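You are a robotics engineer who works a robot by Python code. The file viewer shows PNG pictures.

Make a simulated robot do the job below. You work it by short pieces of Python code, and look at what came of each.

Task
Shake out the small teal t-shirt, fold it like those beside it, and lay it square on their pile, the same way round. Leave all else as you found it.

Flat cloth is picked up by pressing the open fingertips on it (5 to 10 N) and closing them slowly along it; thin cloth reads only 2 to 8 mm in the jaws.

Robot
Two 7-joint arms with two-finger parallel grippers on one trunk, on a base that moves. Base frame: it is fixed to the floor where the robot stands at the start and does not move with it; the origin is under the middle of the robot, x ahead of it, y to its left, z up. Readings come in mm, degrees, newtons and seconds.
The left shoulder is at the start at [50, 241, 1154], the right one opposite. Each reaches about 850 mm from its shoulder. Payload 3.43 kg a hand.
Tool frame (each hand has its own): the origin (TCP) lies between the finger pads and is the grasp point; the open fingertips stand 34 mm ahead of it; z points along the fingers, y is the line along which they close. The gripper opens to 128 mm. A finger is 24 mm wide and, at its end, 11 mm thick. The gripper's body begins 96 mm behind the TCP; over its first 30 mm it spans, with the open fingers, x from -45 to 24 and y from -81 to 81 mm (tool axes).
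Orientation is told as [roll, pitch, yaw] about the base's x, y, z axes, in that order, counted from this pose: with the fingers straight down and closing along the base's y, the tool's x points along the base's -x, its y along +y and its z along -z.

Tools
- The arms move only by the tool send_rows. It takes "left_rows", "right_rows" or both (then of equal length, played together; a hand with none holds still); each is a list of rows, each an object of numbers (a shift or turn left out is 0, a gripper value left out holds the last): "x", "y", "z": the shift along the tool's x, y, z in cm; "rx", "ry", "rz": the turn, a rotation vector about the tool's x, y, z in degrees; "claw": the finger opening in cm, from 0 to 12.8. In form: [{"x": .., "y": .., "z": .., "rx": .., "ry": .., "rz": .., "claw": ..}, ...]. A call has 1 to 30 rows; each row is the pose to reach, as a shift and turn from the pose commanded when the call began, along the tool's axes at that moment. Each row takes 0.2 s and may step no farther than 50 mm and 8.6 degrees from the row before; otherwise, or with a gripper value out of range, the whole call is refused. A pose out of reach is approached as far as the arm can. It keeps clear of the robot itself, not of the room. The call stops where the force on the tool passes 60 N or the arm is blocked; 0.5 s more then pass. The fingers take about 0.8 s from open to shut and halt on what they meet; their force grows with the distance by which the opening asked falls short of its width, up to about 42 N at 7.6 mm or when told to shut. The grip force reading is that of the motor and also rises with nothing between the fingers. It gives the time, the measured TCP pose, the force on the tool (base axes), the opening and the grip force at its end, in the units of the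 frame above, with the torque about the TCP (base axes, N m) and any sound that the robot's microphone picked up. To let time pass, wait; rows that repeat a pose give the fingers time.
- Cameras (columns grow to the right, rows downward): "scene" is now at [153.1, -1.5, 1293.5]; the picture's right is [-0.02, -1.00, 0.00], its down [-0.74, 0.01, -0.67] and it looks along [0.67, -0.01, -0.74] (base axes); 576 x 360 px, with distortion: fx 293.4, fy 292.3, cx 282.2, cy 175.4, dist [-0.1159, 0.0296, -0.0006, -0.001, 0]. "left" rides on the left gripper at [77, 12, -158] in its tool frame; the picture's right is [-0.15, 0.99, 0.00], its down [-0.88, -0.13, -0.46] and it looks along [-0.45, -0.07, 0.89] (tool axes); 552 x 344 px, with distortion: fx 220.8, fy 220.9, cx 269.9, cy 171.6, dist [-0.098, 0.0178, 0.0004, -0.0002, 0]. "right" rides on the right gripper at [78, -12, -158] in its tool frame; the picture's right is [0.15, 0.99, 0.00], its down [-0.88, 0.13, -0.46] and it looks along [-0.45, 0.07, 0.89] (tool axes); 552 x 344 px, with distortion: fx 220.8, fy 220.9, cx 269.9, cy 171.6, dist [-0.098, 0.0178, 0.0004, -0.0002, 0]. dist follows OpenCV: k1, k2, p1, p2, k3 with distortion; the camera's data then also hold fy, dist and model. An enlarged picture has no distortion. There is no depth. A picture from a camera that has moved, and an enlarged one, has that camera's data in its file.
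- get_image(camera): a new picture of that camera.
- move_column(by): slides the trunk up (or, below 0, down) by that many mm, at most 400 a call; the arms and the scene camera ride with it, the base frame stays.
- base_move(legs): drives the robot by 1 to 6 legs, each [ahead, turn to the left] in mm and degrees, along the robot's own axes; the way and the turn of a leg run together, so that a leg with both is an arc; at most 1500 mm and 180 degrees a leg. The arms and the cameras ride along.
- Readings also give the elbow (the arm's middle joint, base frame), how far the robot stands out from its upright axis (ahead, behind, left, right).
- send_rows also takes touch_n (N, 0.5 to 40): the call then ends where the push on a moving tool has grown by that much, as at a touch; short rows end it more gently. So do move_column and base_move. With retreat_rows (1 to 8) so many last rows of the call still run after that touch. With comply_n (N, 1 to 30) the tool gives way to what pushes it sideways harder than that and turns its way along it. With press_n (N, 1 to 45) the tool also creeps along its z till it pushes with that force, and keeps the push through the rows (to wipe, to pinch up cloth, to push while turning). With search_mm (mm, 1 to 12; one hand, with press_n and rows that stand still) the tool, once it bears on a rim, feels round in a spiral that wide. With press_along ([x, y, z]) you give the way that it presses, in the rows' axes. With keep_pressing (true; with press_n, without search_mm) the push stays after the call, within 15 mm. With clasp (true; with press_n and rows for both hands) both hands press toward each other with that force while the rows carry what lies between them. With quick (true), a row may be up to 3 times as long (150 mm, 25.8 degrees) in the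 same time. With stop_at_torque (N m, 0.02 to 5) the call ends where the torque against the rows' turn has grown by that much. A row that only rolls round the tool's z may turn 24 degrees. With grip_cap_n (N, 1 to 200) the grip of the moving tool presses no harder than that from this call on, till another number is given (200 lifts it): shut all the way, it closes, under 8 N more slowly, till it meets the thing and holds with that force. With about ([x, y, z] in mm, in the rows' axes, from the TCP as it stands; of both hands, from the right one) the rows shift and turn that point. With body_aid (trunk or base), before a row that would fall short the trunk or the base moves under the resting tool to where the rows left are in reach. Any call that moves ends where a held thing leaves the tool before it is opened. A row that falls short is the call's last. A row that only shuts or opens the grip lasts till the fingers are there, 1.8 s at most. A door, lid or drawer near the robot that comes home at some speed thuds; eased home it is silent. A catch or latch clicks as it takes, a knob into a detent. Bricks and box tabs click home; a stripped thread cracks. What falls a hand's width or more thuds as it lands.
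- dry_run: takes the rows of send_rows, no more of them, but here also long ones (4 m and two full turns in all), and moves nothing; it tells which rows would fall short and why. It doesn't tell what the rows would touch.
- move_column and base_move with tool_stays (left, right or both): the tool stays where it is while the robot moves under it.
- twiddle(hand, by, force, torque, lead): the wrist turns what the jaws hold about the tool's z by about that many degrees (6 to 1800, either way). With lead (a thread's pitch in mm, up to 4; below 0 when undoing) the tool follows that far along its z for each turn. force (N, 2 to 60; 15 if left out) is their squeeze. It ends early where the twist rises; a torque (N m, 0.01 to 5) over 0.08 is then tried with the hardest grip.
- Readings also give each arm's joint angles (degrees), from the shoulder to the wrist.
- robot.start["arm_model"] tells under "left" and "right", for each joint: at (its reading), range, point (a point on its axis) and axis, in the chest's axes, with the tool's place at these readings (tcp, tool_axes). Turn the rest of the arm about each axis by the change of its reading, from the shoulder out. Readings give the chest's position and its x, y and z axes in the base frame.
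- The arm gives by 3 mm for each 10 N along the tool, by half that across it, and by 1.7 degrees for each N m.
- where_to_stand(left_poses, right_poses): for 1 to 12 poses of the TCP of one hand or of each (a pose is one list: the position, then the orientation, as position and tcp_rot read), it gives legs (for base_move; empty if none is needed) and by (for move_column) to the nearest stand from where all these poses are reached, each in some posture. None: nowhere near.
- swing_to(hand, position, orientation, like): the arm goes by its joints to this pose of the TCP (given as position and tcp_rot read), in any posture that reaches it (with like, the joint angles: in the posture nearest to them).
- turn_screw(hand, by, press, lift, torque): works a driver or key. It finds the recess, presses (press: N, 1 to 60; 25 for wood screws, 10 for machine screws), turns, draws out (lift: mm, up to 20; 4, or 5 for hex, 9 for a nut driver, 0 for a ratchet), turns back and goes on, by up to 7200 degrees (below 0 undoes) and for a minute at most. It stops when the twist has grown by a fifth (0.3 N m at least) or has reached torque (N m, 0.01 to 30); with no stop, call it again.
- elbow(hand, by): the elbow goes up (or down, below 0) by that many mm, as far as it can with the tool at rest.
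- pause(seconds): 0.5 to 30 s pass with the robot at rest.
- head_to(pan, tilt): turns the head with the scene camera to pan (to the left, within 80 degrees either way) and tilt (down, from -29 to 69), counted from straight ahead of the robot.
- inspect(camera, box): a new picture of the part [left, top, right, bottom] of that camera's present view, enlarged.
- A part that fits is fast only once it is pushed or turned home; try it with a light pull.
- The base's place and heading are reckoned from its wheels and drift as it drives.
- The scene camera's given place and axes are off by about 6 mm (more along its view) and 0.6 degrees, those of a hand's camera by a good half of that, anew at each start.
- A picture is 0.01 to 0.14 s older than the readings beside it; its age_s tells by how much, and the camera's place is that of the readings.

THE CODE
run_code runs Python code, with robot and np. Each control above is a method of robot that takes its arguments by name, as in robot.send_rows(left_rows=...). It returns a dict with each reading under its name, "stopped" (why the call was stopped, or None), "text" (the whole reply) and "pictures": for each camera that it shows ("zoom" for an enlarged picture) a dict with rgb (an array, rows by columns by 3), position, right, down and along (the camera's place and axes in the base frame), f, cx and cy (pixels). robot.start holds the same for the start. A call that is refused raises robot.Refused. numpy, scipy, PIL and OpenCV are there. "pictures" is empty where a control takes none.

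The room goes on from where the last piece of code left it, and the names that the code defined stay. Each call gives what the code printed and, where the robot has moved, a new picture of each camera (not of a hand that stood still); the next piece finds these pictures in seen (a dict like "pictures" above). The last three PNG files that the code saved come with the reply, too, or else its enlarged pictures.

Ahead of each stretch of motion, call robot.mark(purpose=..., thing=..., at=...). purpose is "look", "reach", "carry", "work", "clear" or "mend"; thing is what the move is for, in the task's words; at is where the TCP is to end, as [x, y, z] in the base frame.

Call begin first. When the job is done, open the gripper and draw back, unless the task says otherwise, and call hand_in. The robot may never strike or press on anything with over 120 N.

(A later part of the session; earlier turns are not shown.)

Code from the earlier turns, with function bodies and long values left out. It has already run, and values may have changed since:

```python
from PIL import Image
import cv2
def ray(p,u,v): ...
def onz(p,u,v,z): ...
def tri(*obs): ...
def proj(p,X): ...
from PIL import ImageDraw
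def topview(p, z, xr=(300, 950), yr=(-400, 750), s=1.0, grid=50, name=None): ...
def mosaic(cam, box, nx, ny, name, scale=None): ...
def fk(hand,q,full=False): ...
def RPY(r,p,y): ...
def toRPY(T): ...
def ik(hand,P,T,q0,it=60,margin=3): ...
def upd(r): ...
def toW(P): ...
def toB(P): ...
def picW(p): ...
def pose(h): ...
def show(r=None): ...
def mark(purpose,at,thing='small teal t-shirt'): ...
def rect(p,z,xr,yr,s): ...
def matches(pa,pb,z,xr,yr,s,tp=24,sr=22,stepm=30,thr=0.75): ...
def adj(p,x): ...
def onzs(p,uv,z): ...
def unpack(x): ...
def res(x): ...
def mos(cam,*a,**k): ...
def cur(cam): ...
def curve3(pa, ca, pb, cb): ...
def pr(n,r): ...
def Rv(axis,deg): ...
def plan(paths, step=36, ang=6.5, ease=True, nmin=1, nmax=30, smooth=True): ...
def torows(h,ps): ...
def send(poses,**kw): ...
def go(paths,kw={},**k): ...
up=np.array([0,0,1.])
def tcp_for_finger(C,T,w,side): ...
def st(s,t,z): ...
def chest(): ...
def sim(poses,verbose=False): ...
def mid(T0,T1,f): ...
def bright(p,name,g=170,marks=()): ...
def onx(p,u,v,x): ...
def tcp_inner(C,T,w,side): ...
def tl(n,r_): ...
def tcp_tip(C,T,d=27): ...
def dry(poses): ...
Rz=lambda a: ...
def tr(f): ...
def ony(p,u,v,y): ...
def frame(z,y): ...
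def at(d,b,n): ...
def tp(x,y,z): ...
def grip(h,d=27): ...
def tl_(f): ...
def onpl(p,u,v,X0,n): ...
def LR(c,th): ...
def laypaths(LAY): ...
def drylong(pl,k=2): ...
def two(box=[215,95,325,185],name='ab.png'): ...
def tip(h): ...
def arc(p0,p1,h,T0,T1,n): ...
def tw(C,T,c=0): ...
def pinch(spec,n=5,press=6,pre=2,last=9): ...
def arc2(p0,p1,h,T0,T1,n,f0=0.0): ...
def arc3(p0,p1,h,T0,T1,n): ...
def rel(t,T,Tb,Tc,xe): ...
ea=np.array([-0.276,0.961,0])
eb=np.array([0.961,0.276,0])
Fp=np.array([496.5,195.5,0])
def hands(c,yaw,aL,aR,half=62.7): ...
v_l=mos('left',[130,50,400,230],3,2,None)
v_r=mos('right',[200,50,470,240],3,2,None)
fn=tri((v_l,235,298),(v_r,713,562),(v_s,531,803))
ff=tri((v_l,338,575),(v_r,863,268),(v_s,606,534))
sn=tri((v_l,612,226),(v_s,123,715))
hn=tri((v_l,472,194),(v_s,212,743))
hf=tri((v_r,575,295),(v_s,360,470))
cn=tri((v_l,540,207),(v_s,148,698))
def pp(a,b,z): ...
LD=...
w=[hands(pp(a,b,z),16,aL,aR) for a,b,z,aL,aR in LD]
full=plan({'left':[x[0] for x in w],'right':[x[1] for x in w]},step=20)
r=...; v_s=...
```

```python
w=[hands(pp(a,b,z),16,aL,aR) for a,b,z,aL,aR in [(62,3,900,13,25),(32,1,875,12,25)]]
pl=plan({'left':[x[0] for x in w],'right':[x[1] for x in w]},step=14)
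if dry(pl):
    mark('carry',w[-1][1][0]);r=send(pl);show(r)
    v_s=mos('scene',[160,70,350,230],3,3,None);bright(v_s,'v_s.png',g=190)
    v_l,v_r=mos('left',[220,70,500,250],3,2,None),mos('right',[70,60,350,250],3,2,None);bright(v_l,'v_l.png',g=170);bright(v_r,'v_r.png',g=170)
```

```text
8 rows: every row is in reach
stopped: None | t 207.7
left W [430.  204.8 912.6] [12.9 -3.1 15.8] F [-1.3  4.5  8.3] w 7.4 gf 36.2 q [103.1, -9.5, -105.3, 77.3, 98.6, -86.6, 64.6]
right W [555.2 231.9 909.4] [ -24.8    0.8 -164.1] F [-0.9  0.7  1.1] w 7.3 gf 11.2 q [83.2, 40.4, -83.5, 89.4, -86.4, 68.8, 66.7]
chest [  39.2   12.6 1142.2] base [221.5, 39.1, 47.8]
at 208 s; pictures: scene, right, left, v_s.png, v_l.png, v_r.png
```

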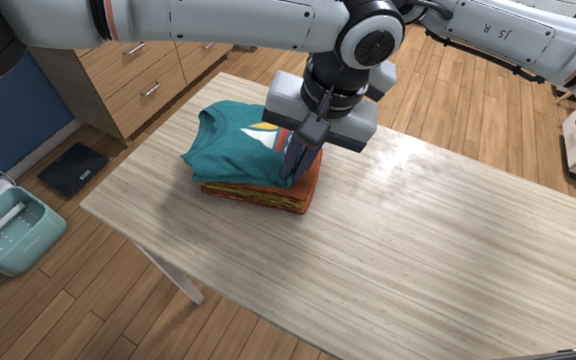

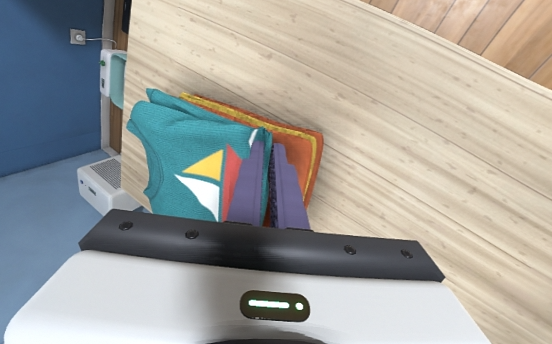

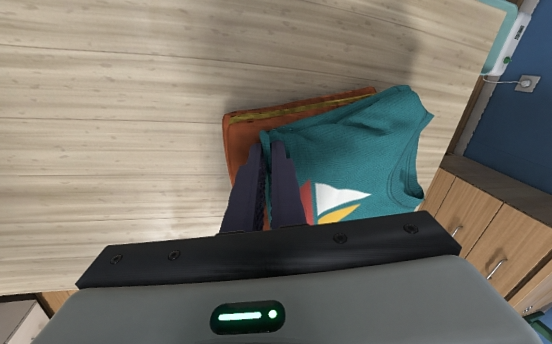

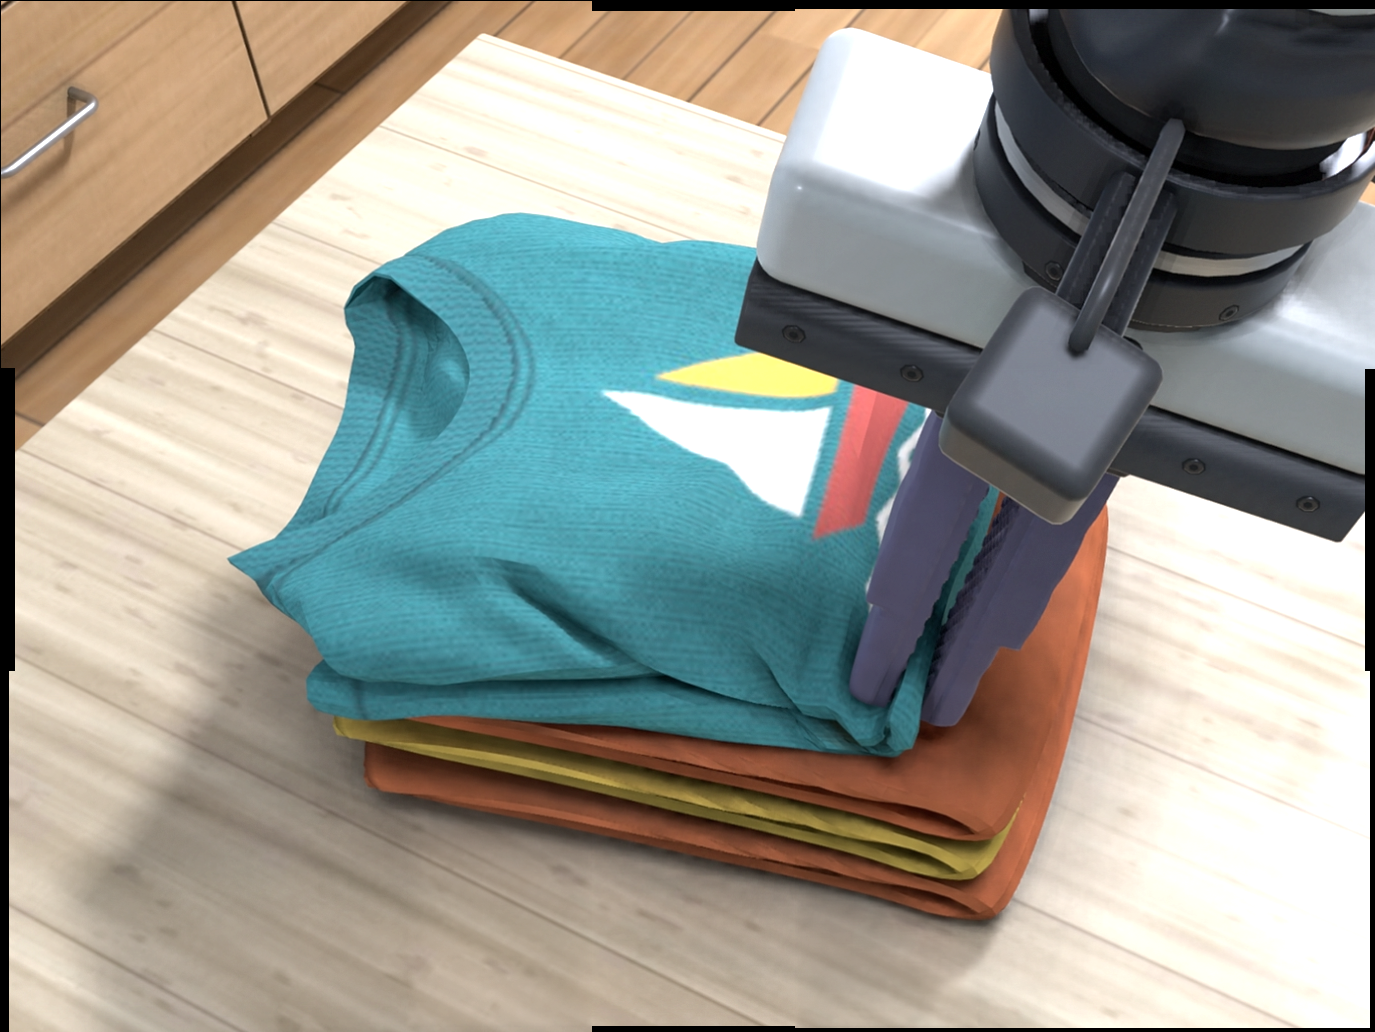

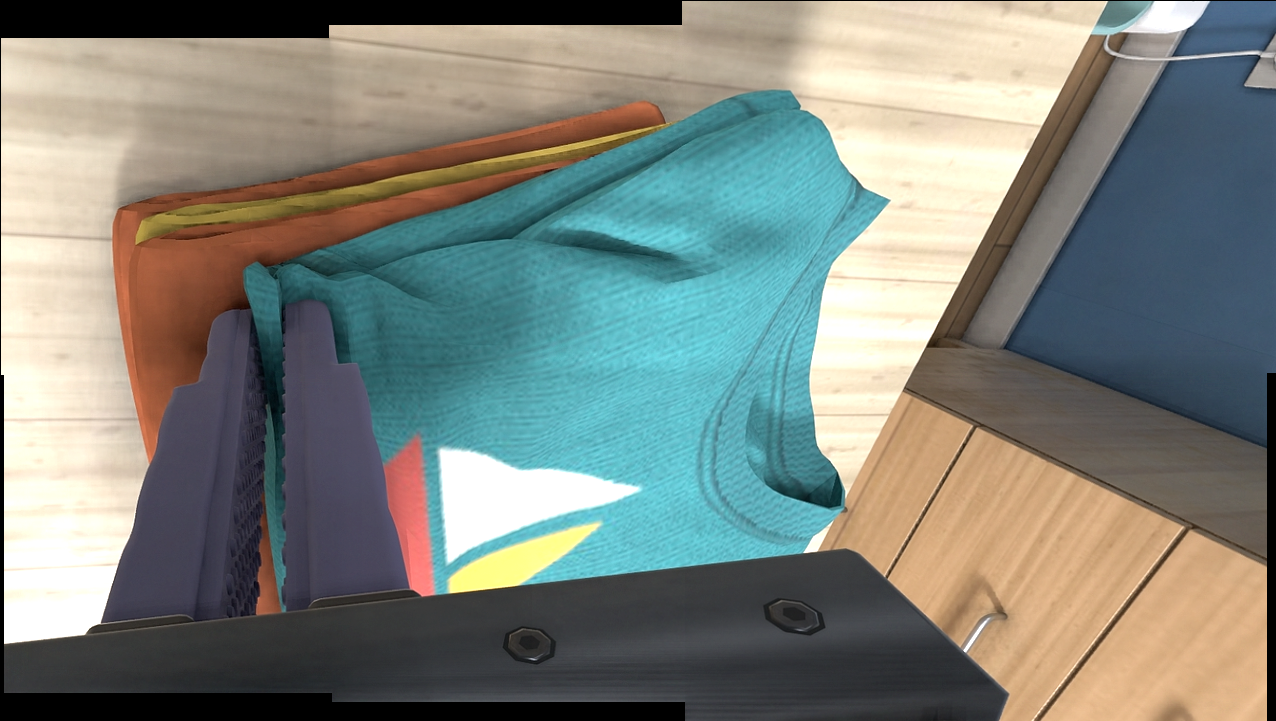

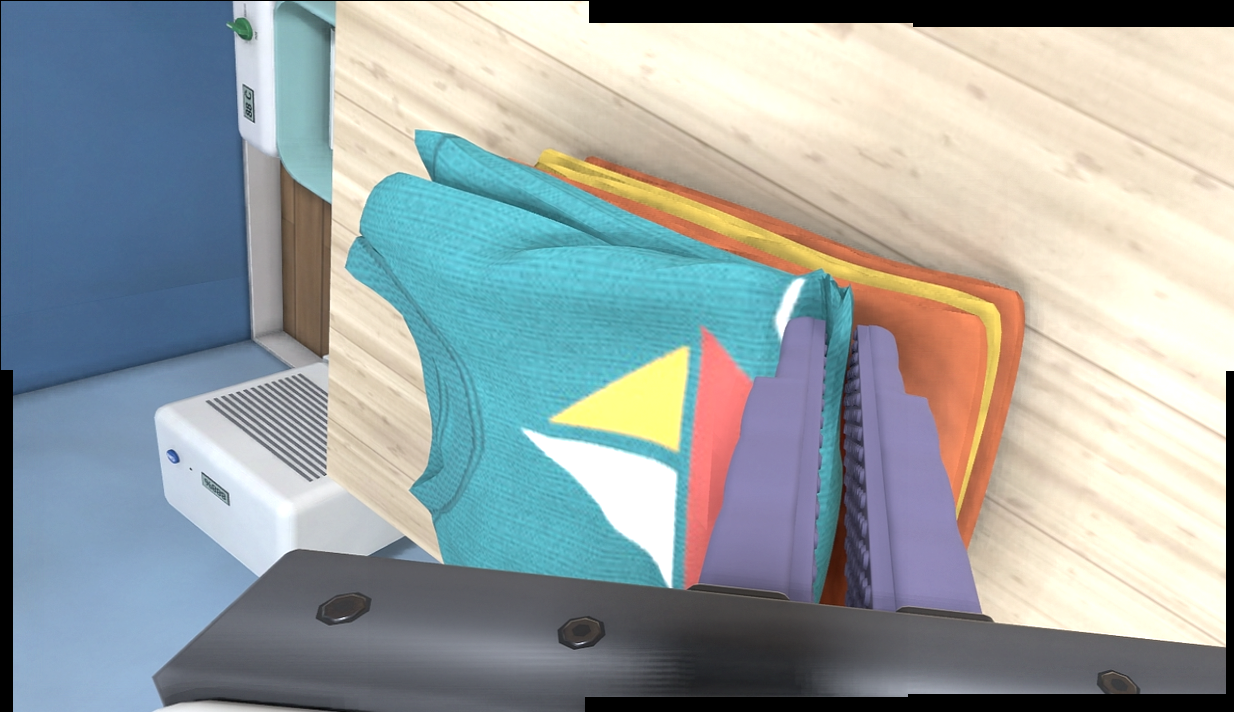

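```python
def ab(n,r_):
    X=r_[0] if isinstance(r_,tuple) else r_
    print(n,'a %.0f b %.0f z %.0f'%((X-Fp)@ea,(X-Fp)@eb,X[2]),r_[1] if isinstance(r_,tuple) else '')
ab('collar near',tri((v_s,229,559),(v_l,890,200),(v_r,412,490)))
ab('collar far',tri((v_s,346,308),(v_l,845,500),(v_r,346,266)))
ab('hem near',tri((v_s,309,700),(v_l,793,93)))
ab('shoulder near',tri((v_s,335,672),(v_l,812,115)))
ab('shoulder far',tri((v_s,505,214),(v_r,395,175)))
ab('hem far',onz(v_r,415,130,865))
ab('boat top',tri((v_s,602,392),(v_l,641,489),(v_r,522,429)))
ab('fold near top',tri((v_s,910,735),(v_l,250,268)))
ab('pile fold near',tri((v_s,990,835),(v_l,135,247)))
ab('pile bottom fold near',tri((v_s,995,915),(v_l,117,210)))
ab('pile bottom sh near',tri((v_s,370,788),(v_l,655,104)))
ab('tipL',tip('left'));ab('tipR',tip('right'))
```

```text
collar near a 232 b -59 z 873 [0.7, 0.9, 1.0]
collar far a 236 b 46 z 882 [6.2, 6.0, 1.2]
hem near a 195 b -95 z 867 [0.9, 0.9]
shoulder near a 184 b -94 z 884 [2.3, 2.3]
shoulder far a 199 b 87 z 886 [0.3, 0.3]
hem far a 214 b 99 z 865 
boat top a 141 b 12 z 892 [0.9, 0.9, 0.3]
fold near top a 30 b -85 z 888 [0.2, 0.2]
pile fold near a 5 b -84 z 846 [1.5, 1.5]
pile bottom fold near a 1 b -85 z 805 [0.9, 0.9]
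pile bottom sh near a 195 b -85 z 807 [0.7, 0.7]
tipL a 35 b -60 z 880 
tipR a 33 b 67 z 879
at 208 s; pictures: none, as the robot has not moved
```

```python
PR,TR=pose('right');PL,TL=pose('left');tL=tip('left');tR=tip('right')
def rel2(t,T):
    return [tw(t-5*ea+3*up,T,0),tw(t-10*ea+3*up,T,0),tw(t-11*ea+2*up,T,0),tw(t-15*ea+3*up,T,17),tw(t-20*ea+4*up,T,26),tw(t-28*ea+5*up,T,26),tw(t-40*ea+7*up,T,26),tw(t-54*ea+14*up,T,28),tw(t-66*ea+34*up,T,32),tw(t-72*ea+62*up,T,36),tw(t-74*ea+76*up,T,40)]
pl={'left':rel2(tL,TL),'right':rel2(tR,TR)};sim(pl)
# the left hand leans less as it draws back, to keep its arm off the chest
for i in range(6,11):
    P,T,c=pl['left'][i];t=P+34*T[:,2];T2=Rv(eb,-(i-5)*3.5)@T;pl['left'][i]=tw(t,T2,c)
sim(pl)
if dry(pl):
    mark('clear',pl['right'][-1][0]);r=send(pl);show(r)
    v_s=mos('scene',[165,80,345,225],3,3,None);bright(v_s,'v_s.png',g=190)
    v_l,v_r=mos('left',[250,60,500,250],3,2,None),mos('right',[70,50,320,250],3,2,None);bright(v_l,'v_l.png',g=170);bright(v_r,'v_r.png',g=170)
```

```text
left worst 1.4 end [ 103.1  -21.   -90.    63.    94.6 -101.5   63.7] maxstep 5.7944309660016415 q4max 76.83286105089205
right worst 0.3 end [ 89.5  51.7 -79.   95.  -78.8  78.   62.8] maxstep 3.281724994247625 q4max 95.3260292381058
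left worst 0.2 end [105.4  -6.6 -92.8  76.4 105.3 -83.8  63.6] maxstep 3.2752070133597186 q4max 76.83286105089205
right worst 0.3 end [ 89.5  51.7 -79.   95.  -78.8  78.   62.8] maxstep 3.281724994247625 q4max 95.3260292381058
11 rows: every row is in reach
stopped: None | t 211.0
left W [448.  140.3 982.4] [-5.3 -3.1 16.8] F [ 0.1 -0.9 -0.3] w 40.1 gf 0.1 q [104.5, -6.6, -92.8, 76.8, 104.7, -82.9, 64.0]
right W [577.5 159.4 982.4] [ -24.9    0.7 -164.3] F [ 0.9  0.  -0.5] w 40.2 gf 0.1 q [88.7, 51.7, -78.2, 94.8, -79.1, 78.4, 62.8]
chest [  39.1   11.7 1141.1] base [221.5, 39.1, 47.8]
at 211 s; pictures: scene, right, left, v_s.png, v_l.png, v_r.png
```

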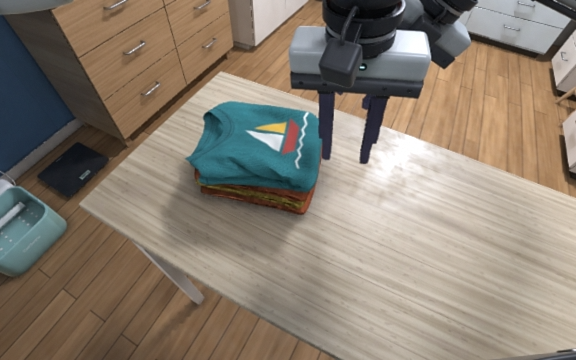

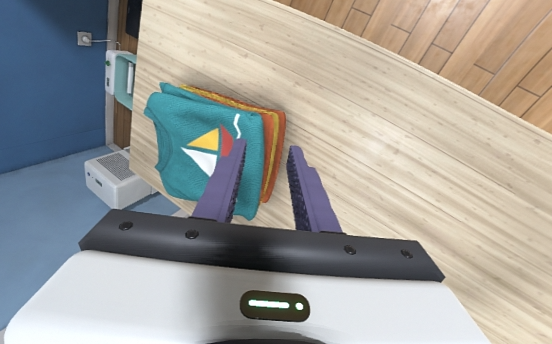

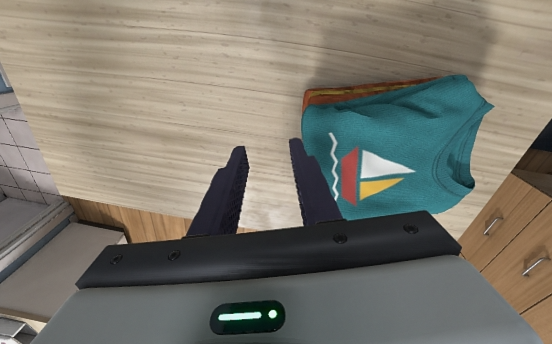

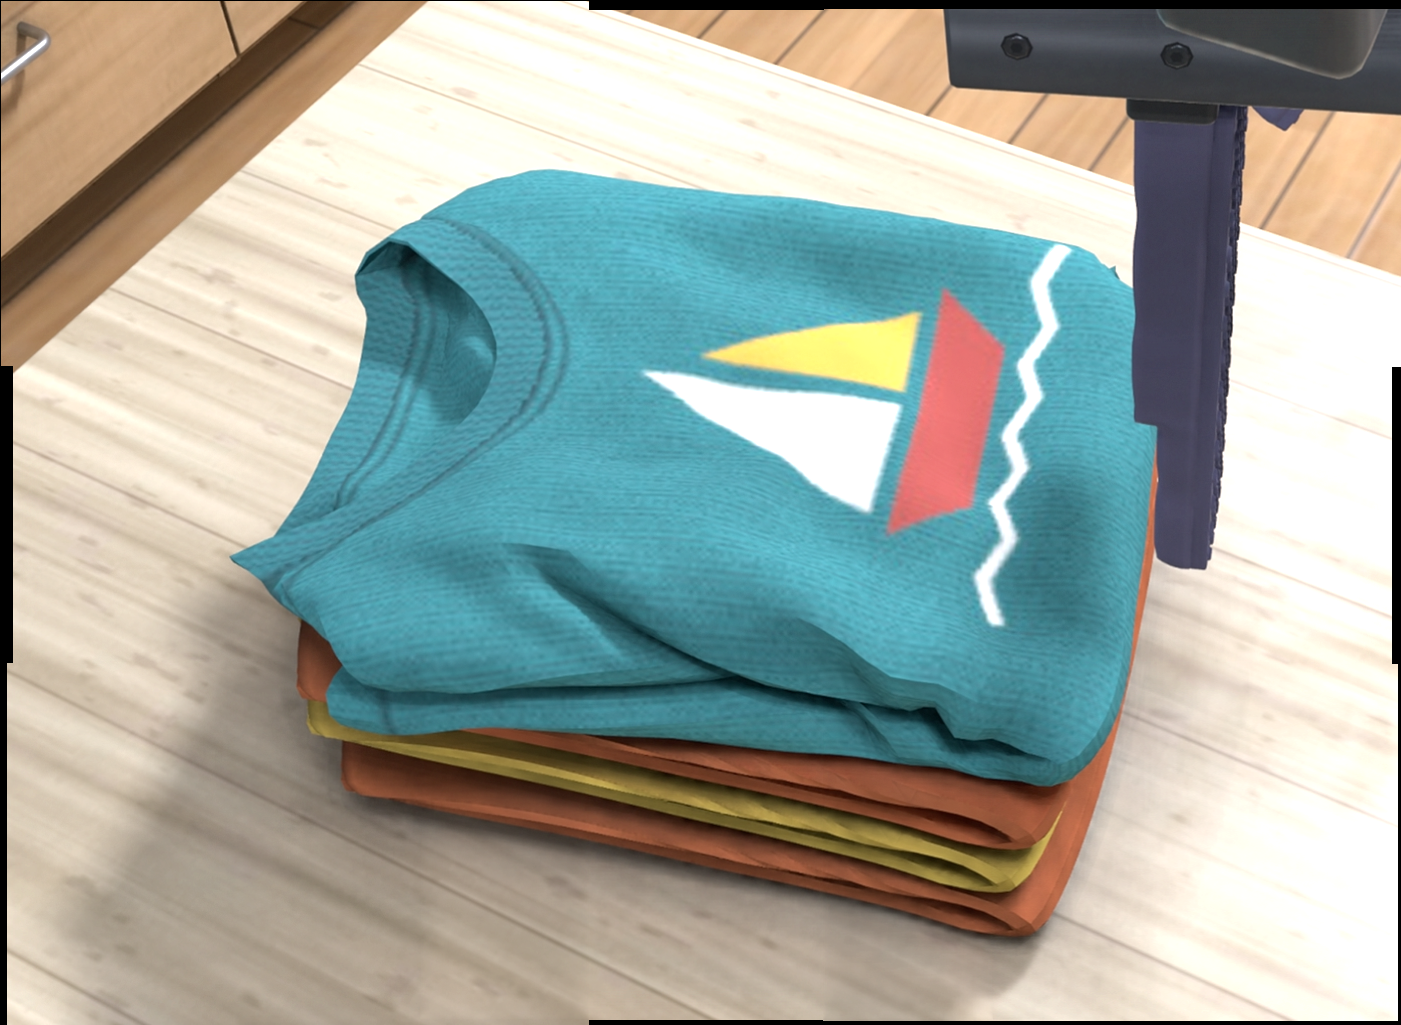

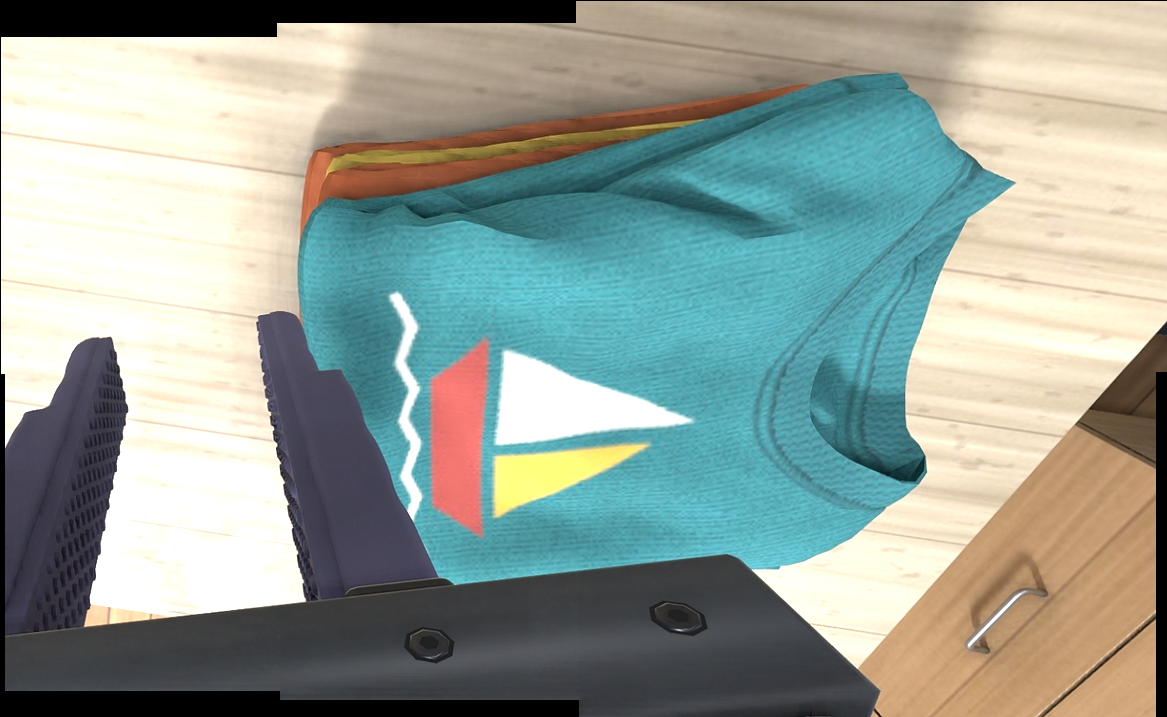

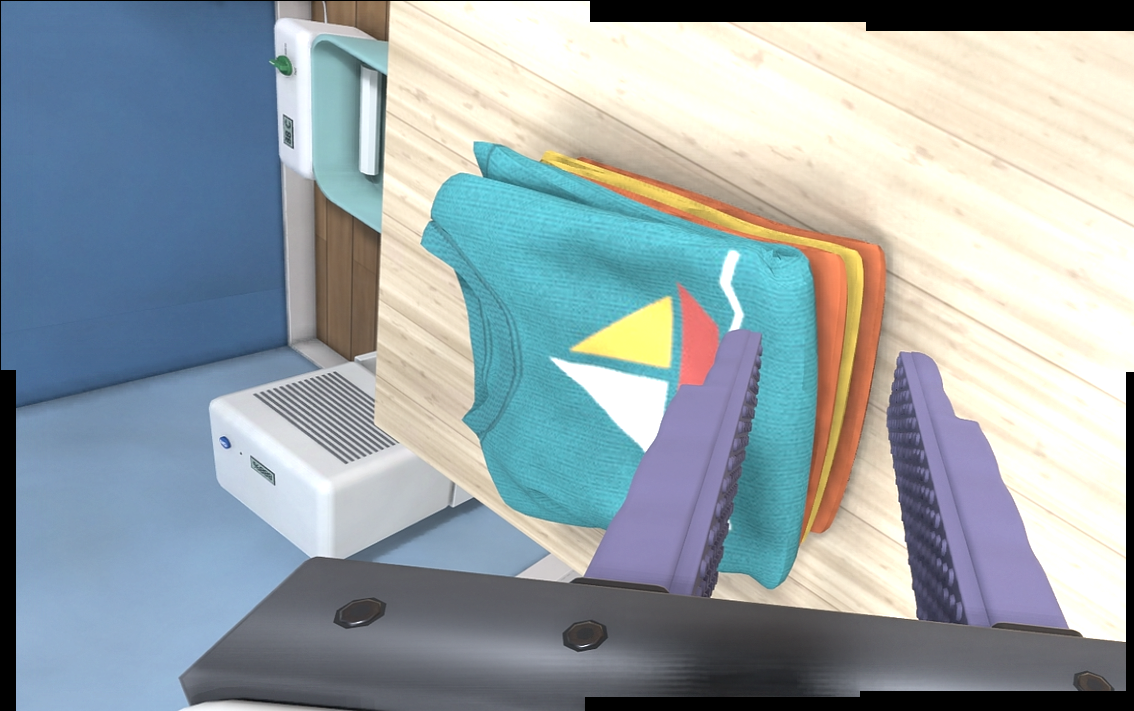

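```python
ab('collar near',tri((v_s,230,557),(v_l,1015,183),(v_r,463,419)))
ab('collar far',tri((v_s,356,278),(v_l,926,470),(v_r,421,242)))
ab('hem near',tri((v_s,328,712),(v_l,900,74)))
ab('shoulder near',tri((v_s,355,682),(v_l,915,96)))
ab('shoulder far',tri((v_s,535,171),(v_r,455,176)))
ab('hem far',onz(v_r,474,143,865))
ab('boat top',tri((v_s,643,371),(v_l,693,421),(v_r,550,357)))
ab('sail near',tri((v_s,870,512),(v_l,505,350)))
ab('hull far',tri((v_s,945,288),(v_l,483,538),(v_r,679,284)))
ab('wave far',tri((v_s,1063,247),(v_r,733,253)));ab('wave near',tri((v_s,996,625),(v_l,394,294)))
ab('fold near',tri((v_s,1065,778),(v_l,322,202),(v_r,775,586)))
ab('fold far',onz(v_r,808,258,872))
ab('pile fold near',tri((v_s,1032,845),(v_l,325,178)))
ab('pile bottom fold near',tri((v_s,1035,932),(v_l,312,153)))
ab('pile bottom sh near',onz(v_s,346,790,807))
# top view in the pile's own axes
def abview(p,z,s=2.6):
    vv,uu=np.mgrid[0:int(260*s),0:int(300*s)]
    X=Fp+(260-uu/s)[...,None]*ea+(130-vv/s)[...,None]*eb+z*up
    uv=proj(p,X.reshape(-1,3)).reshape(*vv.shape,2).astype(np.float32)
    I=Image.fromarray(cv2.remap(np.ascontiguousarray(p['rgb']),uv[...,0],uv[...,1],cv2.INTER_CUBIC));d=ImageDraw.Draw(I)
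    o=[(2,-86),(195,-86),(200,-58),(217,-52),(217,52),(200,58),(192,89),(2,87),(2,-86)]
    d.line([((260-a)*s,(130-b)*s) for a,b in o],fill=(255,0,0),width=2);return np.array(I)
Image.fromarray(np.hstack([abview(v_s,880),abview(v_r,880)])).save('t1.png')
```

```text
collar near a 221 b -62 z 874 [0.3, 0.2, 0.1]
collar far a 227 b 43 z 880 [4.3, 3.3, 2.4]
hem near a 180 b -99 z 869 [0.1, 0.1]
shoulder near a 172 b -97 z 884 [2.7, 2.7]
shoulder far a 187 b 83 z 889 [1.4, 1.4]
hem far a 203 b 96 z 865 
boat top a 130 b 8 z 893 [0.4, 0.0, 0.4]
sail near a 60 b -30 z 897 [0.5, 0.5]
hull far a 60 b 61 z 889 [0.3, 0.9, 0.6]
wave far a 30 b 81 z 893 [0.5, 0.5]
wave near a 24 b -51 z 888 [0.2, 0.2]
fold near a 0 b -84 z 879 [0.4, 0.9, 0.5]
fold far a 7 b 82 z 872 
pile fold near a 5 b -84 z 845 [0.8, 0.8]
pile bottom fold near a 2 b -86 z 807 [0.3, 0.3]
pile bottom sh near a 195 b -85 z 807
at 211 s; pictures: t1.png
```

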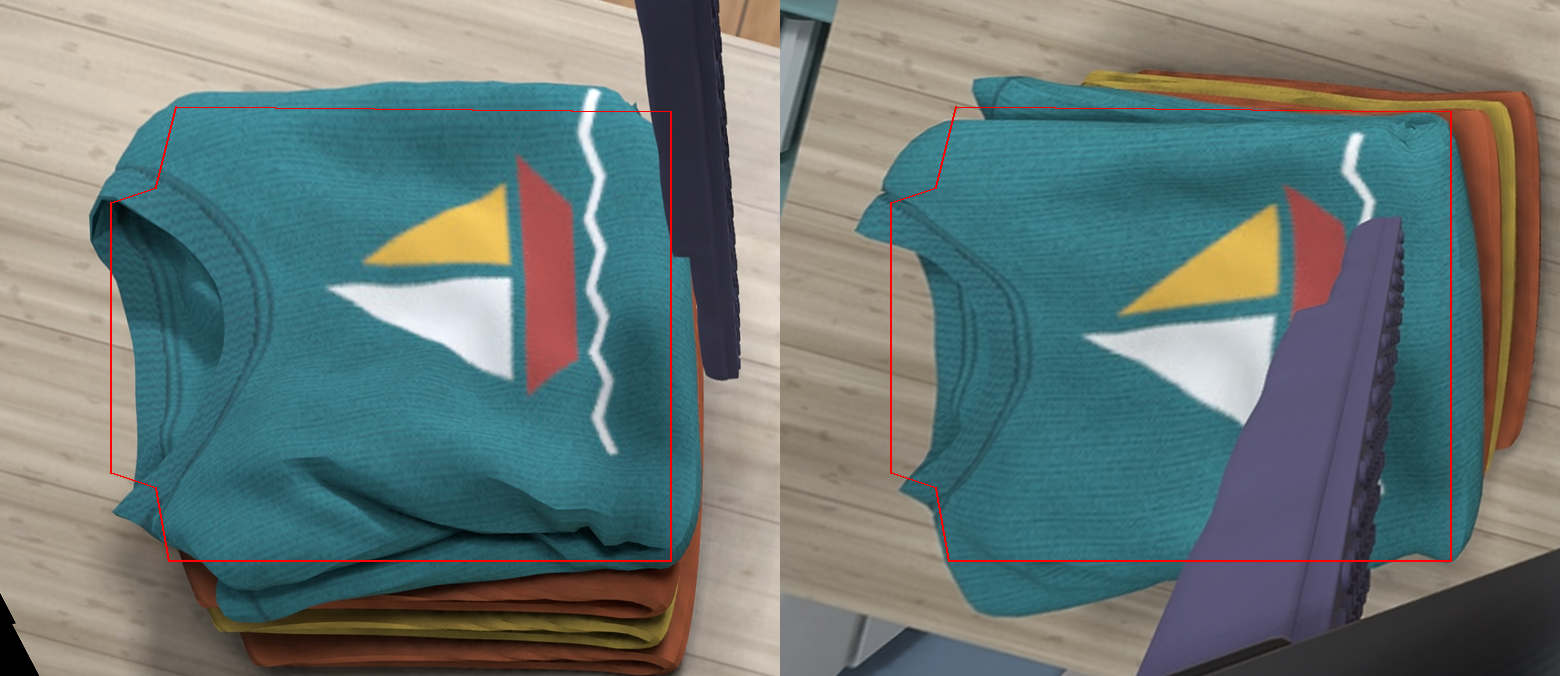

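```python
PR,TR=pose('right');PL,TL=pose('left')
pl=plan({'left':[([375,150,1045],Rz(25)@RPY(0,-8,0),128)],'right':[([545,10,1035],Rz(12)@RPY(0,8,180),128)]},step=32)
if dry(pl):
    mark('clear',pl['right'][-1][0]);r=send(pl);r=upd(robot.pause(seconds=1.5));show(r)
    v_s=mos('scene',[165,80,345,225],2,2,None);bright(v_s,'v_s.png',g=210)
    v_r=cur('right');ab('collar near',onz(v_s,*proj(v_s,pp(221,-62,874))[0],874))
    bright(v_s,'v_s.png',g=210,marks=[pp(221,-62,874),pp(130,8,893),pp(0,-84,879),pp(2,-86,807),pp(195,-85,807)])
```

```text
7 rows: every row is in reach
stopped: None | t 215.0
left W [ 375.7  154.7 1046.8] [-0.2 -7.5 24.7] F [-0.3 -0.1  0.1] w 127.8 gf 0.1 q [116.1, 0.9, -89.2, 94.9, 108.7, -87.9, 83.2]
right W [ 542.8    9.8 1036.4] [   0.     8.1 -167.9] F [-1.3 -0.1 -0.9] w 127.9 gf 0.1 q [103.2, 63.5, -80.5, 117.2, -82.9, 104.4, 77.8]
chest [  39.    11.7 1141.5] base [221.5, 39.1, 47.8]
collar near a 221 b -62 z 874
at 215 s; pictures: scene, right, left, v_s.png
```

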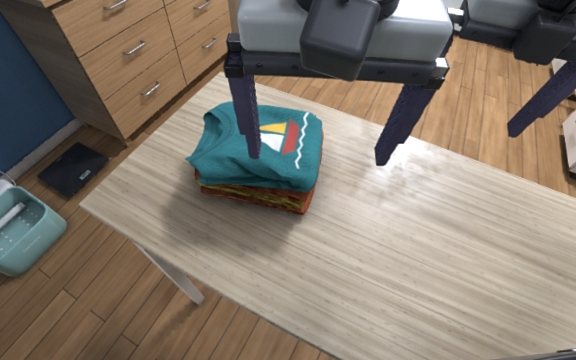

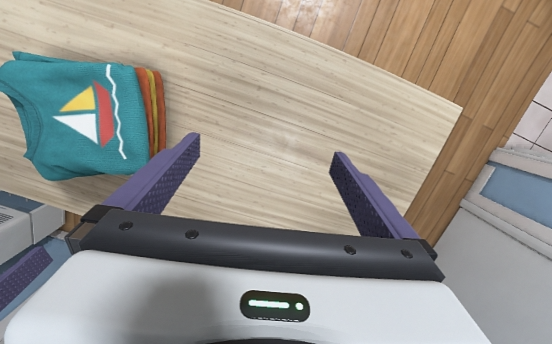

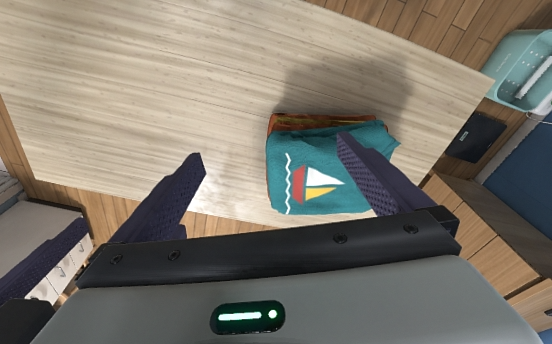

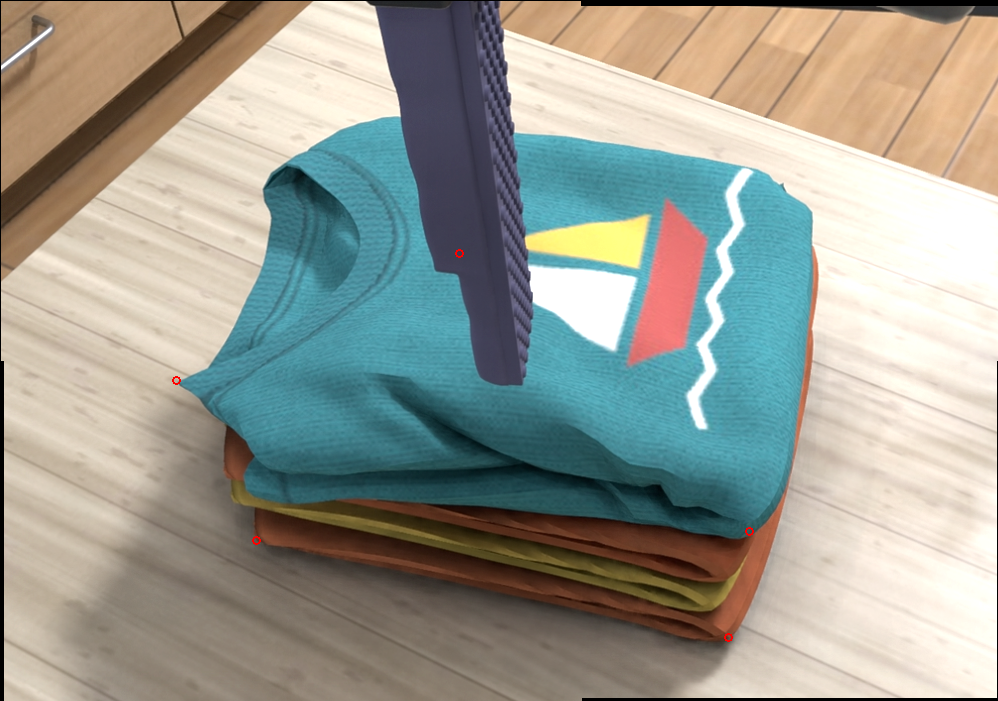

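Request:
hand_in()

```text
Handed in.
```

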